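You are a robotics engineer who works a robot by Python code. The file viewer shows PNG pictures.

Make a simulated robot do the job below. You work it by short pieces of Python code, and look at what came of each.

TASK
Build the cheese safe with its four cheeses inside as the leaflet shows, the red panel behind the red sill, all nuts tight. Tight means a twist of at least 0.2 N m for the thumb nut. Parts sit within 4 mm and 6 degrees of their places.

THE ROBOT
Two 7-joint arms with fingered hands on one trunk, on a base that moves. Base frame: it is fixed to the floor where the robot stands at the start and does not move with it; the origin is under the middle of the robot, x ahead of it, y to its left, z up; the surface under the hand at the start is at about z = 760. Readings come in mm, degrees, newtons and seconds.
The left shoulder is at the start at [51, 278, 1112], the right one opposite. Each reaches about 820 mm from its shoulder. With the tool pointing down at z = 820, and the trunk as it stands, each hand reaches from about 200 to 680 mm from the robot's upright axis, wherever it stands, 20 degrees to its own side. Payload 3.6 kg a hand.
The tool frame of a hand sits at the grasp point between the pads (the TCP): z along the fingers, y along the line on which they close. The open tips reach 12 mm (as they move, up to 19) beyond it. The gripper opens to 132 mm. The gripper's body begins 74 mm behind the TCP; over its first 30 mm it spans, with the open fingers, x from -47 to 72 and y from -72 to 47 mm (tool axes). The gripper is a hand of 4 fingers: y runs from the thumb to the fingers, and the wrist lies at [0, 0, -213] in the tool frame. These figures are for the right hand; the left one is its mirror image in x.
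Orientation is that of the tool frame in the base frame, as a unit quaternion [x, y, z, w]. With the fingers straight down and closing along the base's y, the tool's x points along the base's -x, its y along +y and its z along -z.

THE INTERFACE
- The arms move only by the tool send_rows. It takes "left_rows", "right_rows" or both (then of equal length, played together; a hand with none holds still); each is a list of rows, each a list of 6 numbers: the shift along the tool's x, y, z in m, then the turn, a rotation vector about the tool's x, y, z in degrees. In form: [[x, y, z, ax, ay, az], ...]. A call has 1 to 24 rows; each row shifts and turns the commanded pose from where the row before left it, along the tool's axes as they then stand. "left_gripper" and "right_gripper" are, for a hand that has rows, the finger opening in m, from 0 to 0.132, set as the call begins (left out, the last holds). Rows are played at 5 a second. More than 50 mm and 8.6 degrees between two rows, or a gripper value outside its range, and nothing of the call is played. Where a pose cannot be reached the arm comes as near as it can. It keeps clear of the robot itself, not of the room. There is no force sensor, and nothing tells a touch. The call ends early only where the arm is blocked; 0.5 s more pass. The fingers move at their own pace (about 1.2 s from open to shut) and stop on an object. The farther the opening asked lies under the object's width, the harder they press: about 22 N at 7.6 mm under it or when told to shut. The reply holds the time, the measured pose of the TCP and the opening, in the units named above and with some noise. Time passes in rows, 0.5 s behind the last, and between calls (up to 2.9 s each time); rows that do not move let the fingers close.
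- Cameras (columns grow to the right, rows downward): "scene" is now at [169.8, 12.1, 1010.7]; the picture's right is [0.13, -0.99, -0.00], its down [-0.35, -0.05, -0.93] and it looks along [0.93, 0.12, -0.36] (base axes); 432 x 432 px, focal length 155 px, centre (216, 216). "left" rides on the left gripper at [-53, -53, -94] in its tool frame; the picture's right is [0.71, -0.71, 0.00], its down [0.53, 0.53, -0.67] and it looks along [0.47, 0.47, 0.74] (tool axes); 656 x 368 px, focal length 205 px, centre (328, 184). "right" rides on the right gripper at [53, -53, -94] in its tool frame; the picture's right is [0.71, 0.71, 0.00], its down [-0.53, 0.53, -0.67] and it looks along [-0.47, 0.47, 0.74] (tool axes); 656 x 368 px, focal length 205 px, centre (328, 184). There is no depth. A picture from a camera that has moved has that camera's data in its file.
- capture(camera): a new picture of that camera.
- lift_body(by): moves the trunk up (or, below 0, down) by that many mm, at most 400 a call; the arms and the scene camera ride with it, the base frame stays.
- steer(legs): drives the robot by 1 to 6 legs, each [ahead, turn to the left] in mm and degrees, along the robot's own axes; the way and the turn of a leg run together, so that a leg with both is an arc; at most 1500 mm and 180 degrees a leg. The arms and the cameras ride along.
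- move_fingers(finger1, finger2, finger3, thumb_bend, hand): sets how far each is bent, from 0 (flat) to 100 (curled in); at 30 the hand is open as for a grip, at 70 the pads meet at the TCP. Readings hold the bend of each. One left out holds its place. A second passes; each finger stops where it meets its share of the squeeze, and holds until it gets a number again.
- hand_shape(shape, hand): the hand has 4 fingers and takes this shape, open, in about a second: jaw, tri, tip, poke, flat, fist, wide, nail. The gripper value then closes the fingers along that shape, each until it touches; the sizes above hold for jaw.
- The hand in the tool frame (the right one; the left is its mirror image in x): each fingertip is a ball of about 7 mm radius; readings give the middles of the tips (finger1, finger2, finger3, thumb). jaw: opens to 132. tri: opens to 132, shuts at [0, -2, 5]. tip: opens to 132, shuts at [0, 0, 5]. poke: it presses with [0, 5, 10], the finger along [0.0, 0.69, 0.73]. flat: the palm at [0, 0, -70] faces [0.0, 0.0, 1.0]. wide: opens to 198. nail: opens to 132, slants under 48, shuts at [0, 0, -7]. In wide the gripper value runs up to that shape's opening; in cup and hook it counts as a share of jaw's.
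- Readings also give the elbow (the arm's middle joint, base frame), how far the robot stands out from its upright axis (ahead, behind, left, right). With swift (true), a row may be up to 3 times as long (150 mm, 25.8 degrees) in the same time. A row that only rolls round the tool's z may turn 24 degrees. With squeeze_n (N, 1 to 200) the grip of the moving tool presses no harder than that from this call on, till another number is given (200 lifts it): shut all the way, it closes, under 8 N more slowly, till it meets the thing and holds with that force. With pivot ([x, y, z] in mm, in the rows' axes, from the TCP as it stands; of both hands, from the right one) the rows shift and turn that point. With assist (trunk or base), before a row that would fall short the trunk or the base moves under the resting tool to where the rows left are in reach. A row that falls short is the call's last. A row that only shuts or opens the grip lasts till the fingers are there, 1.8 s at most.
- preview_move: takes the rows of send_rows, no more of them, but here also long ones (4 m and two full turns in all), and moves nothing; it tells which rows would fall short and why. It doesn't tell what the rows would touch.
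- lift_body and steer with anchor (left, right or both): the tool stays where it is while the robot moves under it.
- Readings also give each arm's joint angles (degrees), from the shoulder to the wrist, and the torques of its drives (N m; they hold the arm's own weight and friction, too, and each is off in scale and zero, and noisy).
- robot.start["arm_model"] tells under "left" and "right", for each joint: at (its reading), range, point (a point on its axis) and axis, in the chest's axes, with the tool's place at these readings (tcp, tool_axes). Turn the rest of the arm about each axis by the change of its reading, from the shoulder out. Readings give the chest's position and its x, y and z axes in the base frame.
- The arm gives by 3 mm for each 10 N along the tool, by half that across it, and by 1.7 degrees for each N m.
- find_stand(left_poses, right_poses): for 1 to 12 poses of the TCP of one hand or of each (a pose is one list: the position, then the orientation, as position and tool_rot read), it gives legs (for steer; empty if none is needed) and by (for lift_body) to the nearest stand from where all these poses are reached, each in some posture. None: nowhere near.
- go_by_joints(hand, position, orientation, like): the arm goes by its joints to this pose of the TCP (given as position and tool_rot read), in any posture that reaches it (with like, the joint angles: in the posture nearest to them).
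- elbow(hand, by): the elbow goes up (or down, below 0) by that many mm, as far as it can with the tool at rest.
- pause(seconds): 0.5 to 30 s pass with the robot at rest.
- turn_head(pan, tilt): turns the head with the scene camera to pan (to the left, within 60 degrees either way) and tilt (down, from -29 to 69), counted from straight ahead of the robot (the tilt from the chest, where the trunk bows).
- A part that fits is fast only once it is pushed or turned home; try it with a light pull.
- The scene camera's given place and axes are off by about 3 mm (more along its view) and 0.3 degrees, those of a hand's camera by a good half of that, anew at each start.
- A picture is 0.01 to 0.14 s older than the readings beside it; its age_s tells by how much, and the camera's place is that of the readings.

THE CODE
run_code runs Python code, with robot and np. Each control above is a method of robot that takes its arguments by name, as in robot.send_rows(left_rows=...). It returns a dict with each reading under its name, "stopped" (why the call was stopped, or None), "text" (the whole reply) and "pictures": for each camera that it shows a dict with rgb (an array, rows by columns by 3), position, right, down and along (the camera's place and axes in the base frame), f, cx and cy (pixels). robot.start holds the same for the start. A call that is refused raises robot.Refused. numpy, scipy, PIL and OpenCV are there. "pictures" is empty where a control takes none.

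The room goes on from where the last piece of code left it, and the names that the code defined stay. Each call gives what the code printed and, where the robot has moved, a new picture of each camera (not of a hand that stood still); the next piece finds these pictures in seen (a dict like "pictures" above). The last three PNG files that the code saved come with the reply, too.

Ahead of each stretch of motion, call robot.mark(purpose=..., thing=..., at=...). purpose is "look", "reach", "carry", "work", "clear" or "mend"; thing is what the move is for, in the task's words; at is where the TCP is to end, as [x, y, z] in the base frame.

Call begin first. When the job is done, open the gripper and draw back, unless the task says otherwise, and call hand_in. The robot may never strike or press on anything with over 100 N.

Request:
begin()

```text
The code runs in /workdir/runs/start0.
clock: 0.0
left_position: [403.0, 312.3, 1062.1]
left_tool_rot: [0.0, 1.0, 0.0, 0.0]
left_finger_gap: 131.7
left_shape: jaw
left_bend: [30.0, 30.0, 30.0, 30.0]
left_fingertips: [[-73.5, -0.1, 5.4], [0.5, 73.2, 4.4], [72.5, 0.0, 5.3], [0.4, -73.1, 4.2]]
left_joint angles: [77.9, 74.3, -41.6, 110.8, -73.4, 112.1, -31.6]
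left_joint torques: [10.77, 4.38, 6.57, -0.22, -0.22, 0.03, 0.03]
left_elbow: [240.2, 522.9, 1158.9]
right_position: [354.1, -24.1, 1045.6]
right_tool_rot: [0.001, 1.0, -0.001, 0.0]
right_finger_gap: 131.9
right_shape: jaw
right_bend: [30.0, 30.0, 30.0, 30.0]
right_fingertips: [[72.1, 0.2, 5.0], [0.0, 72.3, 5.0], [-71.4, 0.1, 5.9], [0.6, -72.7, 4.7]]
right_joint angles: [91.6, 24.2, -46.7, 103.2, 97.3, -115.1, 8.8]
right_joint torques: [12.31, 3.82, 4.32, -0.72, 0.05, 0.04, -0.01]
right_elbow: [363.6, -284.9, 1134.4]
trunk travel left (down, up): [-375.0, 301.0]
robot x, y, heading: [-1.2, 2.8, 0.1]
stands out: [483.0, 250.0, 595.0, 357.0]
chest position: [11.9, -0.4, 1098.3]
chest axes: [[0.9987, -0.0001, -0.0502], [0.0001, 1.0, 0.0], [0.0502, 0.0, 0.9987]]
head pan, tilt: [7.4, 20.8]
at 0 s; pictures: scene, right, left
```

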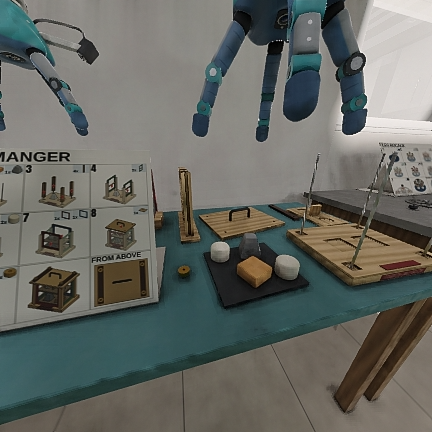

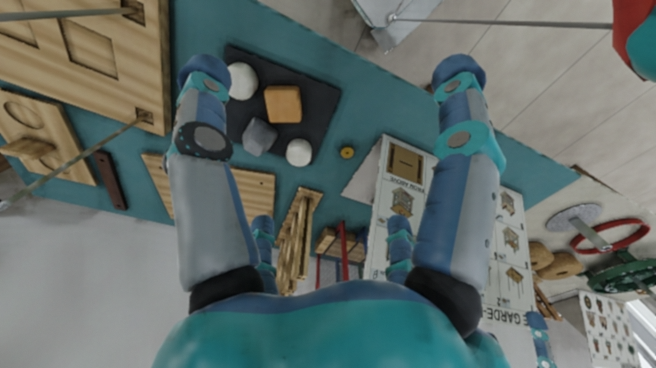

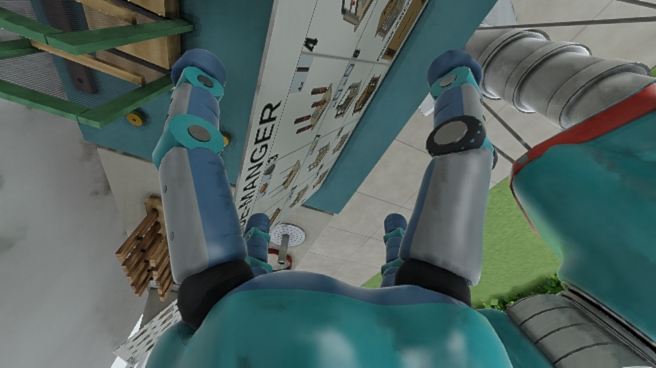

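```python
import os, json
from PIL import Image
print(os.getcwd(), os.listdir('.'))
S=robot.start
print(S.keys())
print(S['arm_model'])
for k,p in S['pictures'].items():
    print(k,{a:b for a,b in p.items() if a!='rgb'}, p['rgb'].shape)
def save(p,name,scale=3,crop=None):
    a=p['rgb'] if isinstance(p,dict) else p
    im=Image.fromarray(np.asarray(a).astype(np.uint8))
    if crop: im=im.crop(crop)
    im=im.resize((int(im.width*scale),int(im.height*scale)),Image.BICUBIC)
    im.save(name)
save(S['pictures']['scene'],'s0.png',3)
save(S['pictures']['right'],'r0.png',2)
save(S['pictures']['left'],'l0.png',2)
```

```text
/workdir/runs/start0 ['now.json', '.link', '.new', '.mark', '.shown', 'printed.txt', 'pics']
dict_keys(['stopped', 'text', 'clock', 'left_position', 'left_tool_rot', 'left_finger_gap', 'left_shape', 'left_bend', 'left_fingertips', 'left_joint angles', 'left_joint torques', 'left_elbow', 'right_position', 'right_tool_rot', 'right_finger_gap', 'right_shape', 'right_bend', 'right_fingertips', 'right_joint angles', 'right_joint torques', 'right_elbow', 'trunk travel left (down, up)', 'robot x, y, heading', 'stands out', 'chest position', 'chest axes', 'head pan, tilt', 'pictures', 'arm_model'])
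{'left': {'at': [77.94, 74.3, -41.64, 110.85, -73.43, 112.05, -31.6], 'range': [[-66.0, 170.0], [-23.0, 147.0], [-147.0, 147.0], [2.0, 144.0], [-164.0, 164.0], [-115.0, 115.0], [-172.0, 172.0]], 'point': [[18.9, 214.5, 1.5], [38.6, 277.9, 16.7], [88.2, 356.1, 29.8], [224.6, 523.3, 74.5], [289.4, 467.9, 120.1], [380.7, 313.3, 198.3], [383.5, 313.3, 143.4]], 'axis': [[0.0003, -0.9553, -0.2956], [0.2081, -0.289, 0.9344], [-0.5309, -0.8358, -0.1403], [0.4757, -0.1569, -0.8655], [-0.4665, 0.7892, -0.3994], [0.8504, 0.5243, 0.0428], [-0.0503, 0.0, 0.9987]], 'slides': [False, False, False, False, False, False, False], 'tcp': [391.4, 313.3, -14.3], 'tool_axes': [[-0.9987, -0.0004, -0.0503], [-0.0004, 1.0, 0.0], [0.0503, 0.0, -0.9987]]}, 'right': {'at': [91.64, 24.19, -46.71, 103.22, 97.26, -115.14, 8.83], 'range': [[-66.0, 170.0], [-23.0, 147.0], [-147.0, 147.0], [2.0, 144.0], [-164.0, 164.0], [-115.0, 115.0], [-172.0, 172.0]], 'point': [[18.9, -214.6, 1.5], [39.0, -276.5, 21.2], [131.8, -286.7, 27.2], [350.5, -284.2, 54.2], [364.4, -198.9, 97.4], [333.0, -23.7, 179.2], [335.8, -23.7, 124.2]], 'axis': [[-0.0003, -0.9554, 0.2955], [0.0295, -0.2954, -0.9549], [0.9921, -0.1081, 0.0641], [-0.1052, -0.436, 0.8938], [-0.1601, 0.8945, 0.4174], [0.9869, 0.1535, 0.0497], [0.0503, 0.0001, -0.9987]], 'slides': [False, False, False, False, False, False, False], 'tcp': [343.7, -23.7, -33.5], 'tool_axes': [[-0.9987, 0.0001, -0.0503], [0.0001, 1.0, 0.0001], [0.0503, 0.0001, -0.9987]]}}
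scene {'position': array([ 169.8,   12.1, 1010.7]), 'right': array([ 1.295e-01, -9.916e-01, -1.000e-04]), 'down': array([-0.3523, -0.0459, -0.9347]), 'along': array([ 0.9269,  0.1211, -0.3553]), 'f': 154.9, 'cx': 216.0, 'cy': 216.0, 'age_s': 0.094} (432, 432, 3)
right {'position': array([ 300.2,  -77.8, 1138.5]), 'right': array([-7.057e-01,  7.085e-01,  3.000e-04]), 'down': array([0.5271, 0.5247, 0.6684]), 'along': array([ 0.4734,  0.4719, -0.7438]), 'f': 205.2, 'cx': 328.0, 'cy': 184.0, 'age_s': 0.092} (368, 656, 3)
left {'position': array([ 458.2,  259.9, 1154.2]), 'right': array([-7.071e-01, -7.072e-01,  5.000e-04]), 'down': array([-0.5258,  0.5261,  0.6684]), 'along': array([-0.4728,  0.4723, -0.7438]), 'f': 205.2, 'cx': 328.0, 'cy': 184.0, 'age_s': 0.113} (368, 656, 3)
at 0 s; pictures: s0.png, r0.png, l0.png
```

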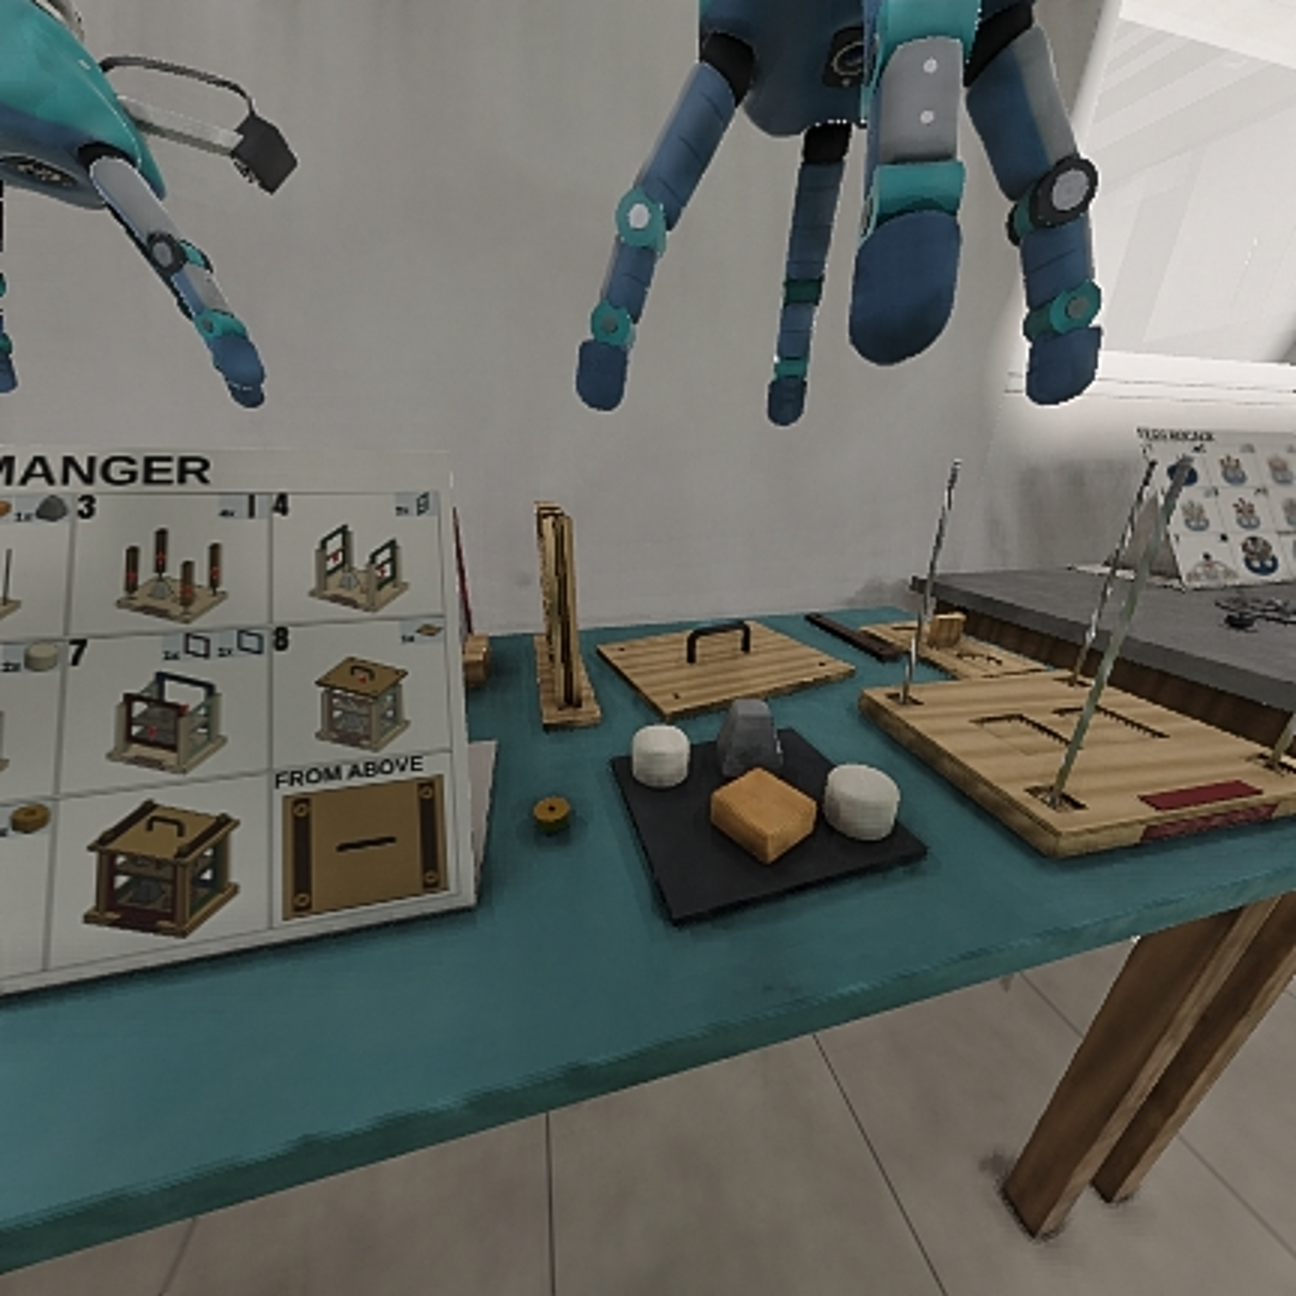

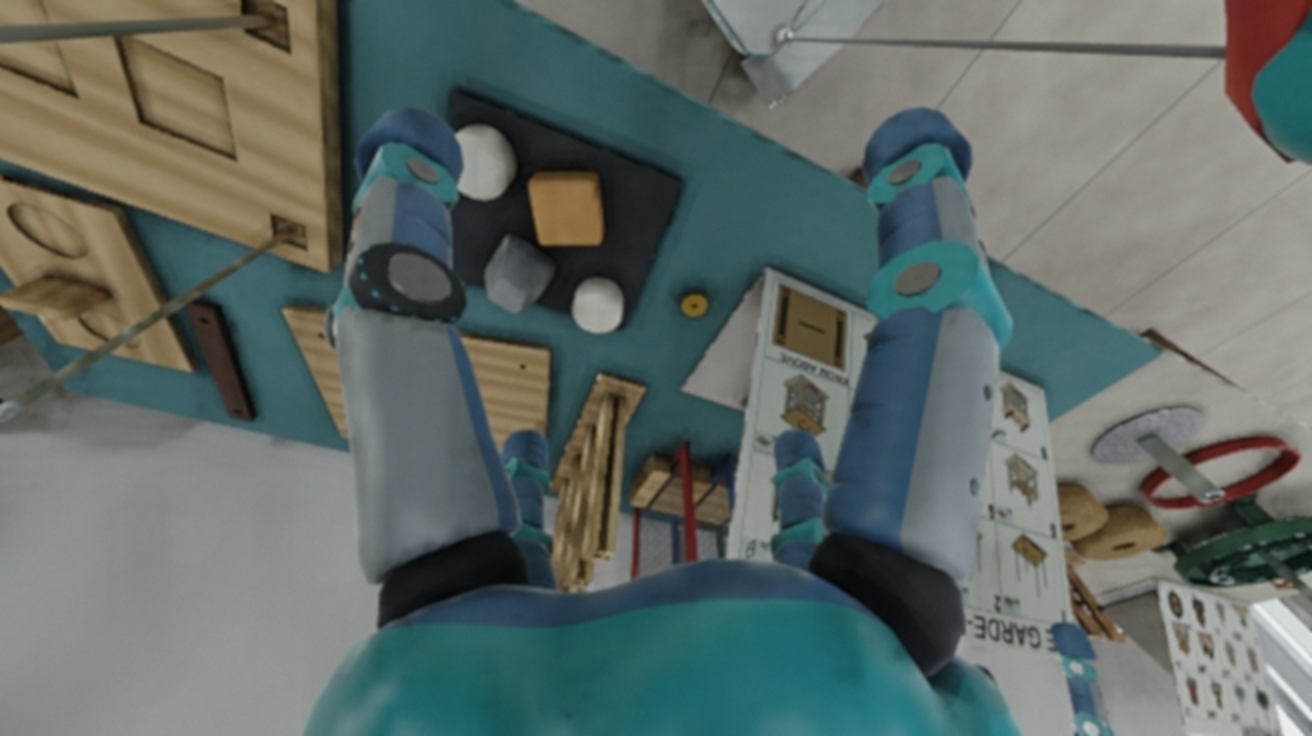

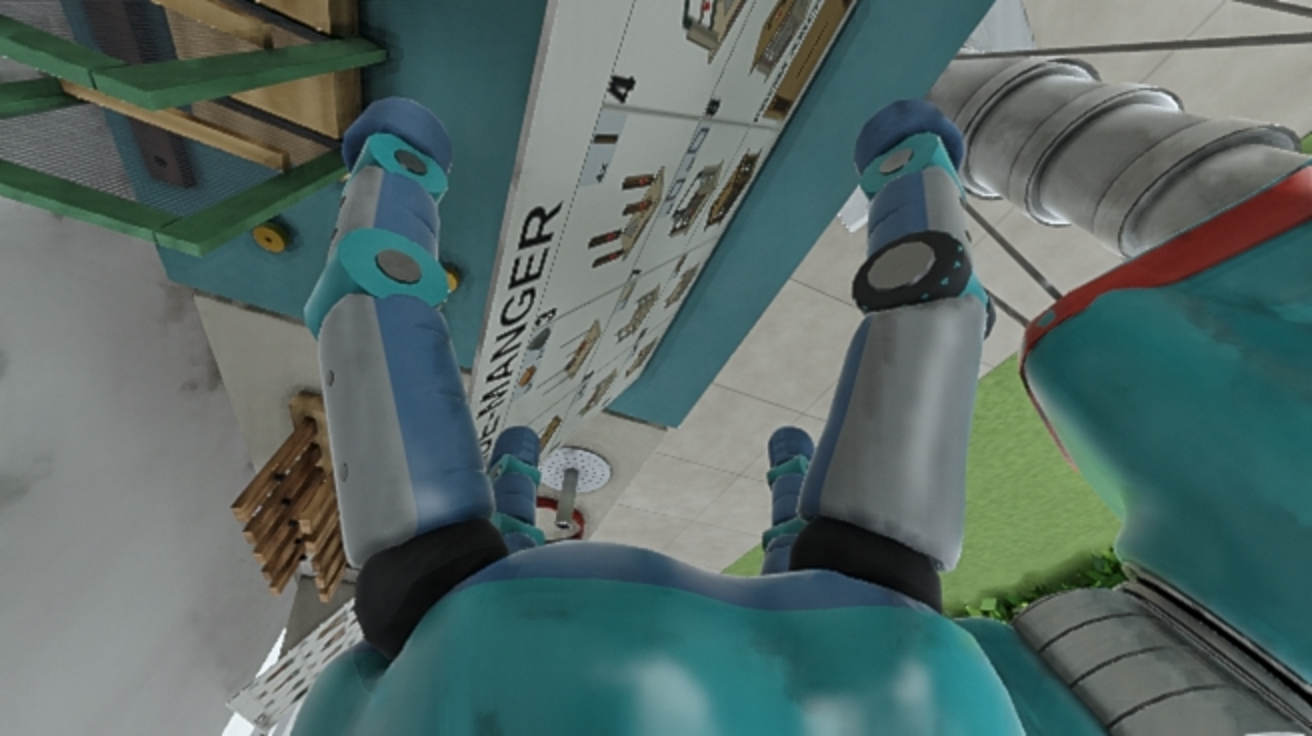

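```python
robot.mark(purpose="look", thing="leaflet", at=[403,312,1062])
r=robot.turn_head(pan=40, tilt=22)
print(r['text'])
print(r['pictures'].keys())
def cap(cam,n=1):
    ps=[robot.capture(camera=cam)['pictures'][cam] for i in range(n)]
    p=dict(ps[-1]); 
    p['rgb']=np.mean([q['rgb'].astype(float) for q in ps],axis=0)
    for k in ['position','right','down','along']:
        p[k]=np.mean([q[k] for q in ps],axis=0)
    return p
P1=cap('scene',6)
save(P1,'s1.png',3)
```

```text
clock: 1.4
left_position: [403.1, 312.1, 1061.8]
left_tool_rot: [0.0, 1.0, 0.0, -0.001]
left_finger_gap: 131.7
left_shape: jaw
left_bend: [30.0, 30.0, 30.0, 30.0]
left_fingertips: [[-73.5, -0.1, 5.4], [0.5, 73.2, 4.4], [72.5, 0.0, 5.3], [0.4, -73.1, 4.2]]
left_joint angles: [77.9, 74.3, -41.7, 110.8, -73.4, 112.0, -31.6]
left_joint torques: [10.76, 4.31, 6.51, -0.17, -0.2, 0.03, 0.02]
left_elbow: [240.8, 523.0, 1160.4]
right_position: [354.2, -24.2, 1045.2]
right_tool_rot: [0.001, 1.0, -0.001, -0.001]
right_finger_gap: 131.9
right_shape: jaw
right_bend: [30.0, 30.0, 30.0, 30.0]
right_fingertips: [[72.1, 0.2, 5.0], [0.0, 72.3, 5.0], [-71.4, 0.1, 5.9], [0.6, -72.7, 4.7]]
right_joint angles: [91.6, 24.2, -46.7, 103.2, 97.2, -115.1, 8.8]
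right_joint torques: [12.03, 3.95, 4.12, -0.88, 0.07, 0.02, -0.07]
right_elbow: [363.6, -284.9, 1134.4]
trunk travel left (down, up): [-375.0, 301.0]
robot x, y, heading: [-1.2, 2.8, 0.1]
stands out: [483.0, 250.0, 595.0, 357.0]
chest position: [11.9, -0.4, 1098.3]
chest axes: [[0.9987, -0.0001, -0.0502], [0.0001, 1.0, 0.0], [0.0502, 0.0, 0.9987]]
head pan, tilt: [39.9, 21.9]
dict_keys([])
at 1 s; pictures: scene, s1.png
```

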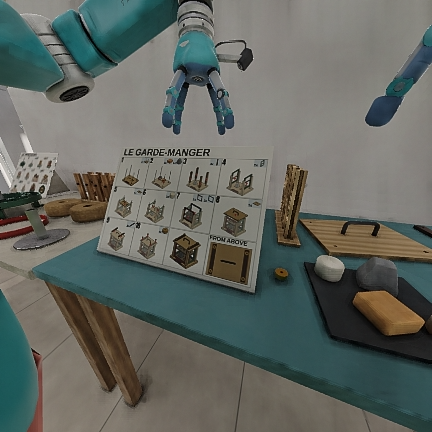

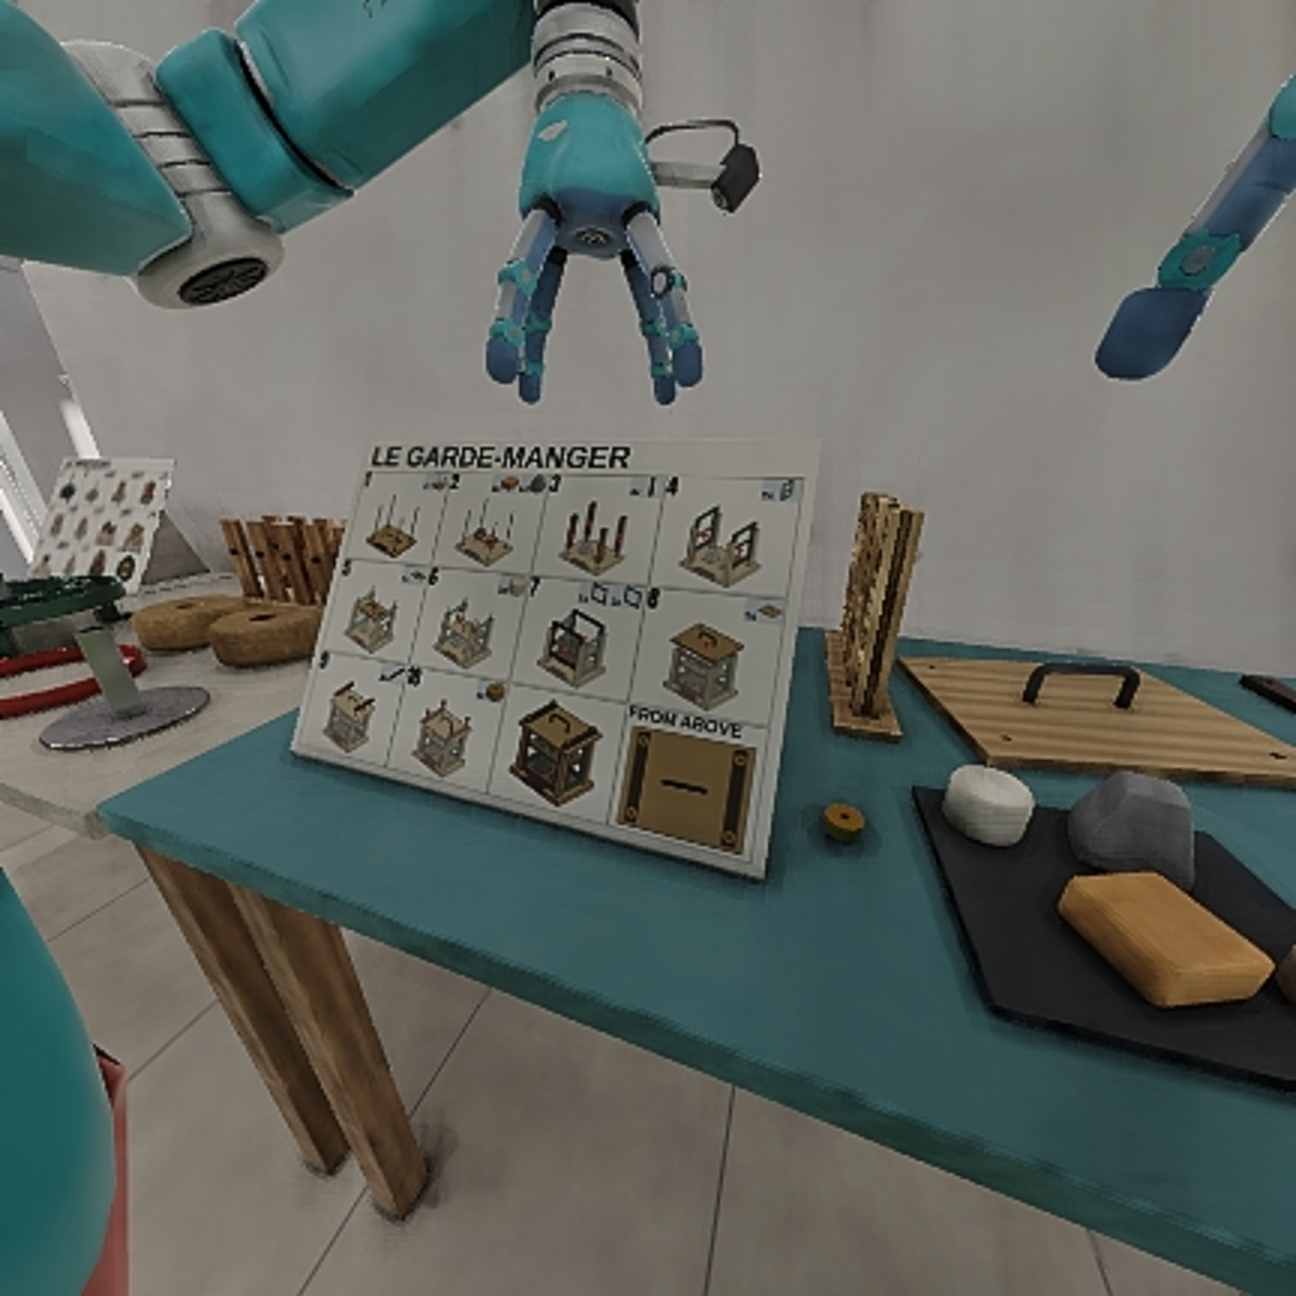

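```python
import cv2
def rectify(p,quad,W,H,name):
    a=np.asarray(p['rgb']).astype(np.float32)
    M=cv2.getPerspectiveTransform(np.float32([[0,0],[W,0],[W,H],[0,H]]),np.float32(quad)-0.5)
    o=cv2.warpPerspective(a,M,(W,H),flags=cv2.INTER_LANCZOS4|cv2.WARP_INVERSE_MAP)
    o=np.clip(o*1.5,0,255).astype(np.uint8)
    Image.fromarray(o).save(name)
rectify(P1,np.array([[368,440],[820,438],[765,878],[290,752]])/3,1600,1200,'leaf.png')
P0=S['pictures']['scene']
save(np.clip(P0['rgb']*1.5,0,255),'leaf0.png',8,(0,145,165,335))
```

```text
at 1 s; pictures: leaf.png, leaf0.png
```

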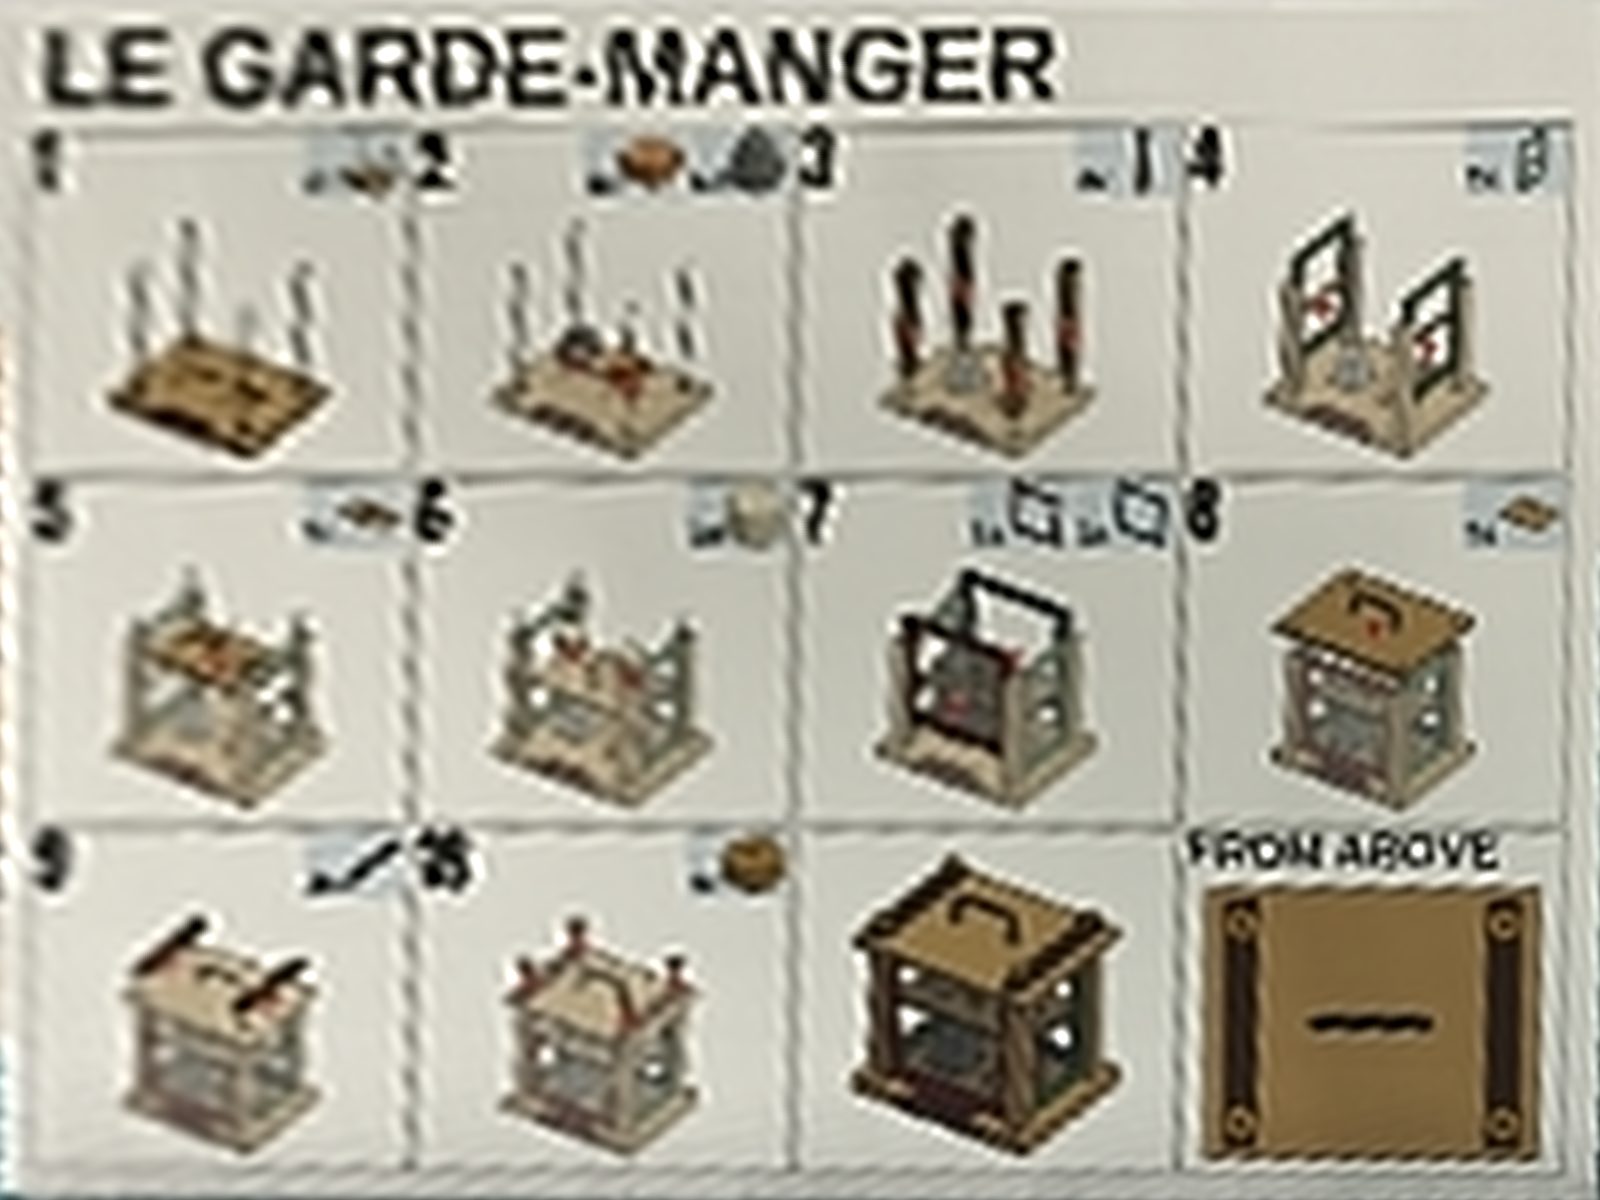

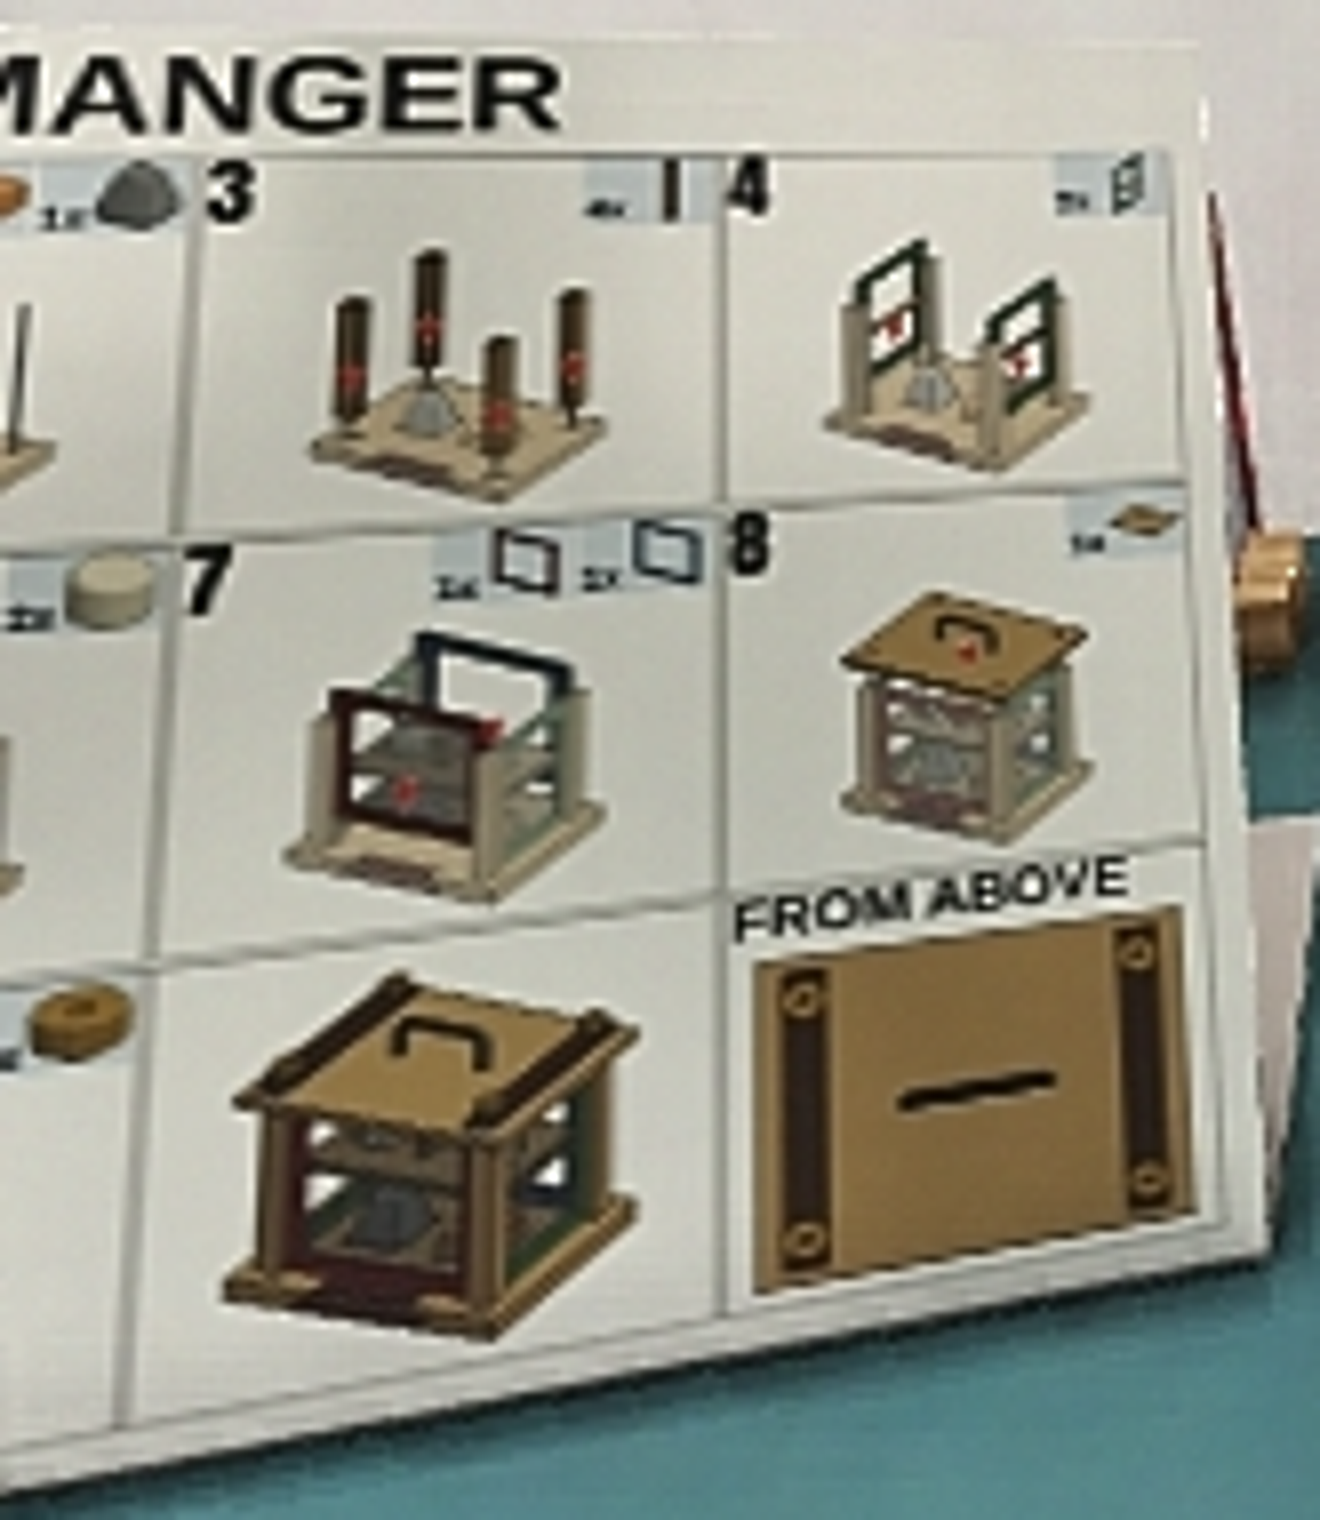

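```python
import time
robot.mark(purpose="look", thing="base of the cheese safe", at=[354,-24,1045])
r=robot.turn_head(pan=-32, tilt=30)
P2=cap('scene',6)
save(P2,'s2.png',3)
print({a:b for a,b in P2.items() if a!='rgb'})
print({a:b for a,b in P1.items() if a!='rgb'})
print(os.listdir('pics'))
```

```text
{'position': array([154.2, -47.9, 995.8]), 'right': array([-5.306e-01, -8.476e-01,  5.000e-04]), 'down': array([-0.4246,  0.2653, -0.8656]), 'along': array([ 0.7336, -0.4596, -0.5007]), 'f': 154.9, 'cx': 216.0, 'cy': 216.0, 'age_s': 0.099}
{'position': array([ 148.8,   59.6, 1008.8]), 'right': array([ 6.416e-01, -7.670e-01, -6.000e-04]), 'down': array([-0.2875, -0.2398, -0.9273]), 'along': array([ 0.7111,  0.5951, -0.3743]), 'f': 154.9, 'cx': 216.0, 'cy': 216.0, 'age_s': 0.101}
['001_scene.png', '015_scene.json', '001_right.png', '009_scene.png', '000_scene.png', '013_scene.png', '000_left.json', '014_scene.json', '011_scene.png', '006_scene.png', '001_right.json', '000_left.png', '009_scene.json', '007_scene.png', '011_scene.json', '000_scene.json', '005_scene.png', '016_scene.png', '013_scene.json', '016_scene.json', '005_scene.json', '003_scene.json', '014_scene.png', '009_right.json', '003_scene.png', '000_right.png', '015_scene.png', '001_left.png', '009_left.json', '006_scene.json', '009_right.png', '001_left.json', '007_scene.json', '008_scene.png', '004_scene.json', '009_left.png', '012_scene.png', '004_scene.png', '008_scene.json', '001_scene.json', '000_right.json', '012_scene.json']
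at 3 s; pictures: scene, s2.png
```

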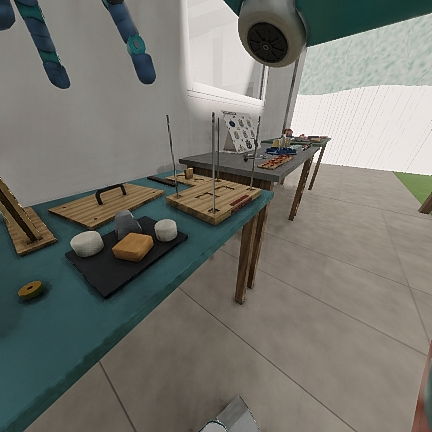

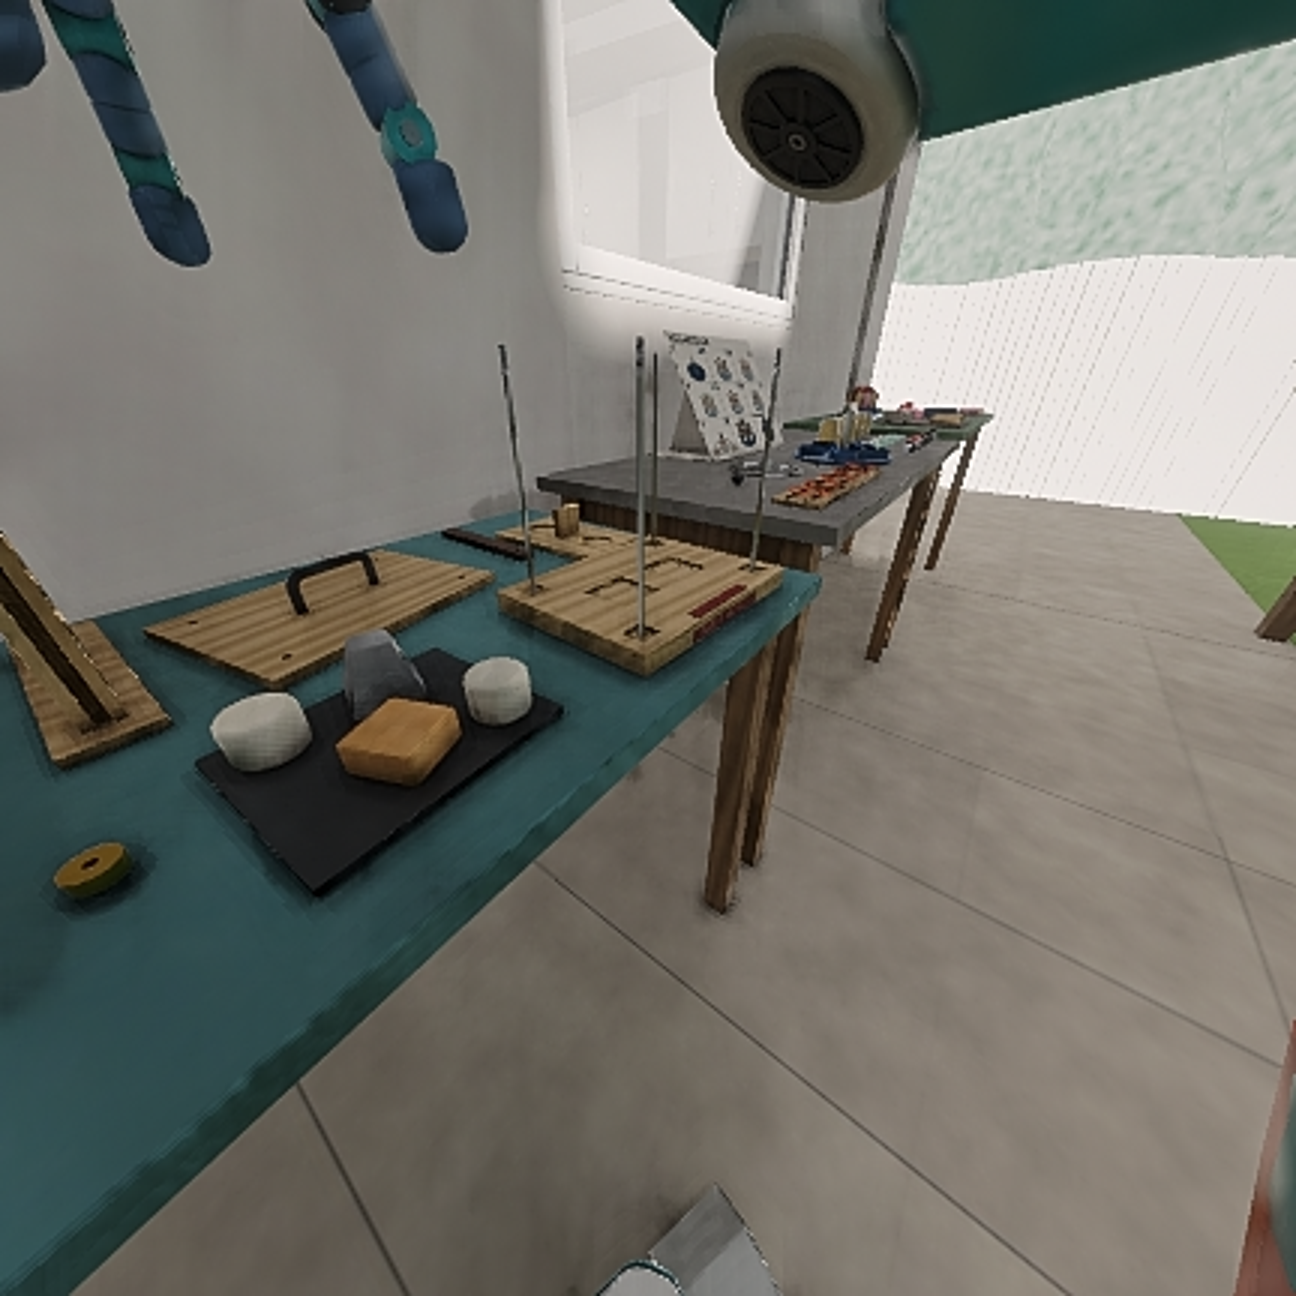

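```python
from scipy.spatial.transform import Rotation as Rot
np.set_printoptions(precision=1,suppress=True,linewidth=150)
def ray(p,u,v):
    d=p['along']+p['right']*(u-p['cx'])/p['f']+p['down']*(v-p['cy'])/p['f']
    return d/np.linalg.norm(d)
def onz(p,u,v,z):
    d=ray(p,u,v); o=p['position']; return o+d*(z-o[2])/d[2]
def proj(p,X):
    X=np.asarray(X,float)-p['position']
    z=X@p['along']
    return np.stack([p['cx']+p['f']*(X@p['right'])/z,p['cy']+p['f']*(X@p['down'])/z],-1)
def tri(obs):
    A=np.zeros((3,3));b=np.zeros(3)
    for p,u,v in obs:
        d=ray(p,u,v);M=np.eye(3)-np.outer(d,d);A+=M;b+=M@p['position']
    X=np.linalg.solve(A,b)
    return X,[np.round(proj(p,X)-[u,v],1) for p,u,v in obs]
robot.mark(purpose="look", thing="parts on the bench", at=[354,-24,1295])
r=robot.lift_body(by=250)
r=robot.turn_head(pan=5, tilt=45)
print(r['text'])
P3=cap('scene',6); R3=cap('right',4); L3=cap('left',4)
save(P3,'s3.png',3);save(R3,'r3.png',2);save(L3,'l3.png',2)
```

```text
clock: 8.1
left_position: [402.0, 312.6, 1310.4]
left_tool_rot: [0.0, 1.0, 0.0, -0.001]
left_finger_gap: 131.7
left_shape: jaw
left_bend: [30.0, 30.0, 30.0, 30.0]
left_fingertips: [[-73.5, -0.1, 5.4], [0.5, 73.2, 4.4], [72.5, 0.0, 5.3], [0.4, -73.1, 4.2]]
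left_joint angles: [73.6, 70.1, -38.5, 108.2, -76.2, 115.2, -32.2]
left_joint torques: [11.3, 4.64, 6.67, 0.07, -0.2, 0.05, 0.02]
left_elbow: [239.9, 514.7, 1394.0]
right_position: [352.8, -23.4, 1294.2]
right_tool_rot: [0.001, 1.0, -0.001, -0.001]
right_finger_gap: 131.9
right_shape: jaw
right_bend: [30.0, 30.0, 30.0, 30.0]
right_fingertips: [[72.1, 0.2, 5.0], [0.0, 72.3, 5.0], [-71.4, 0.1, 5.9], [0.6, -72.7, 4.7]]
right_joint angles: [90.2, 24.6, -48.6, 101.1, 97.6, -113.4, 6.2]
right_joint torques: [12.46, 4.18, 4.44, -1.0, 0.02, -0.03, -0.01]
right_elbow: [350.8, -285.6, 1391.1]
trunk travel left (down, up): [-625.0, 51.0]
robot x, y, heading: [-1.2, 2.8, 0.1]
stands out: [483.0, 250.0, 590.0, 358.0]
chest position: [0.9, 0.2, 1345.9]
chest axes: [[1.0, -0.0001, -0.0017], [0.0001, 1.0, -0.0001], [0.0017, 0.0001, 1.0]]
head pan, tilt: [5.0, 44.9]
at 8 s; pictures: scene, right, left, s3.png, r3.png, l3.png
```

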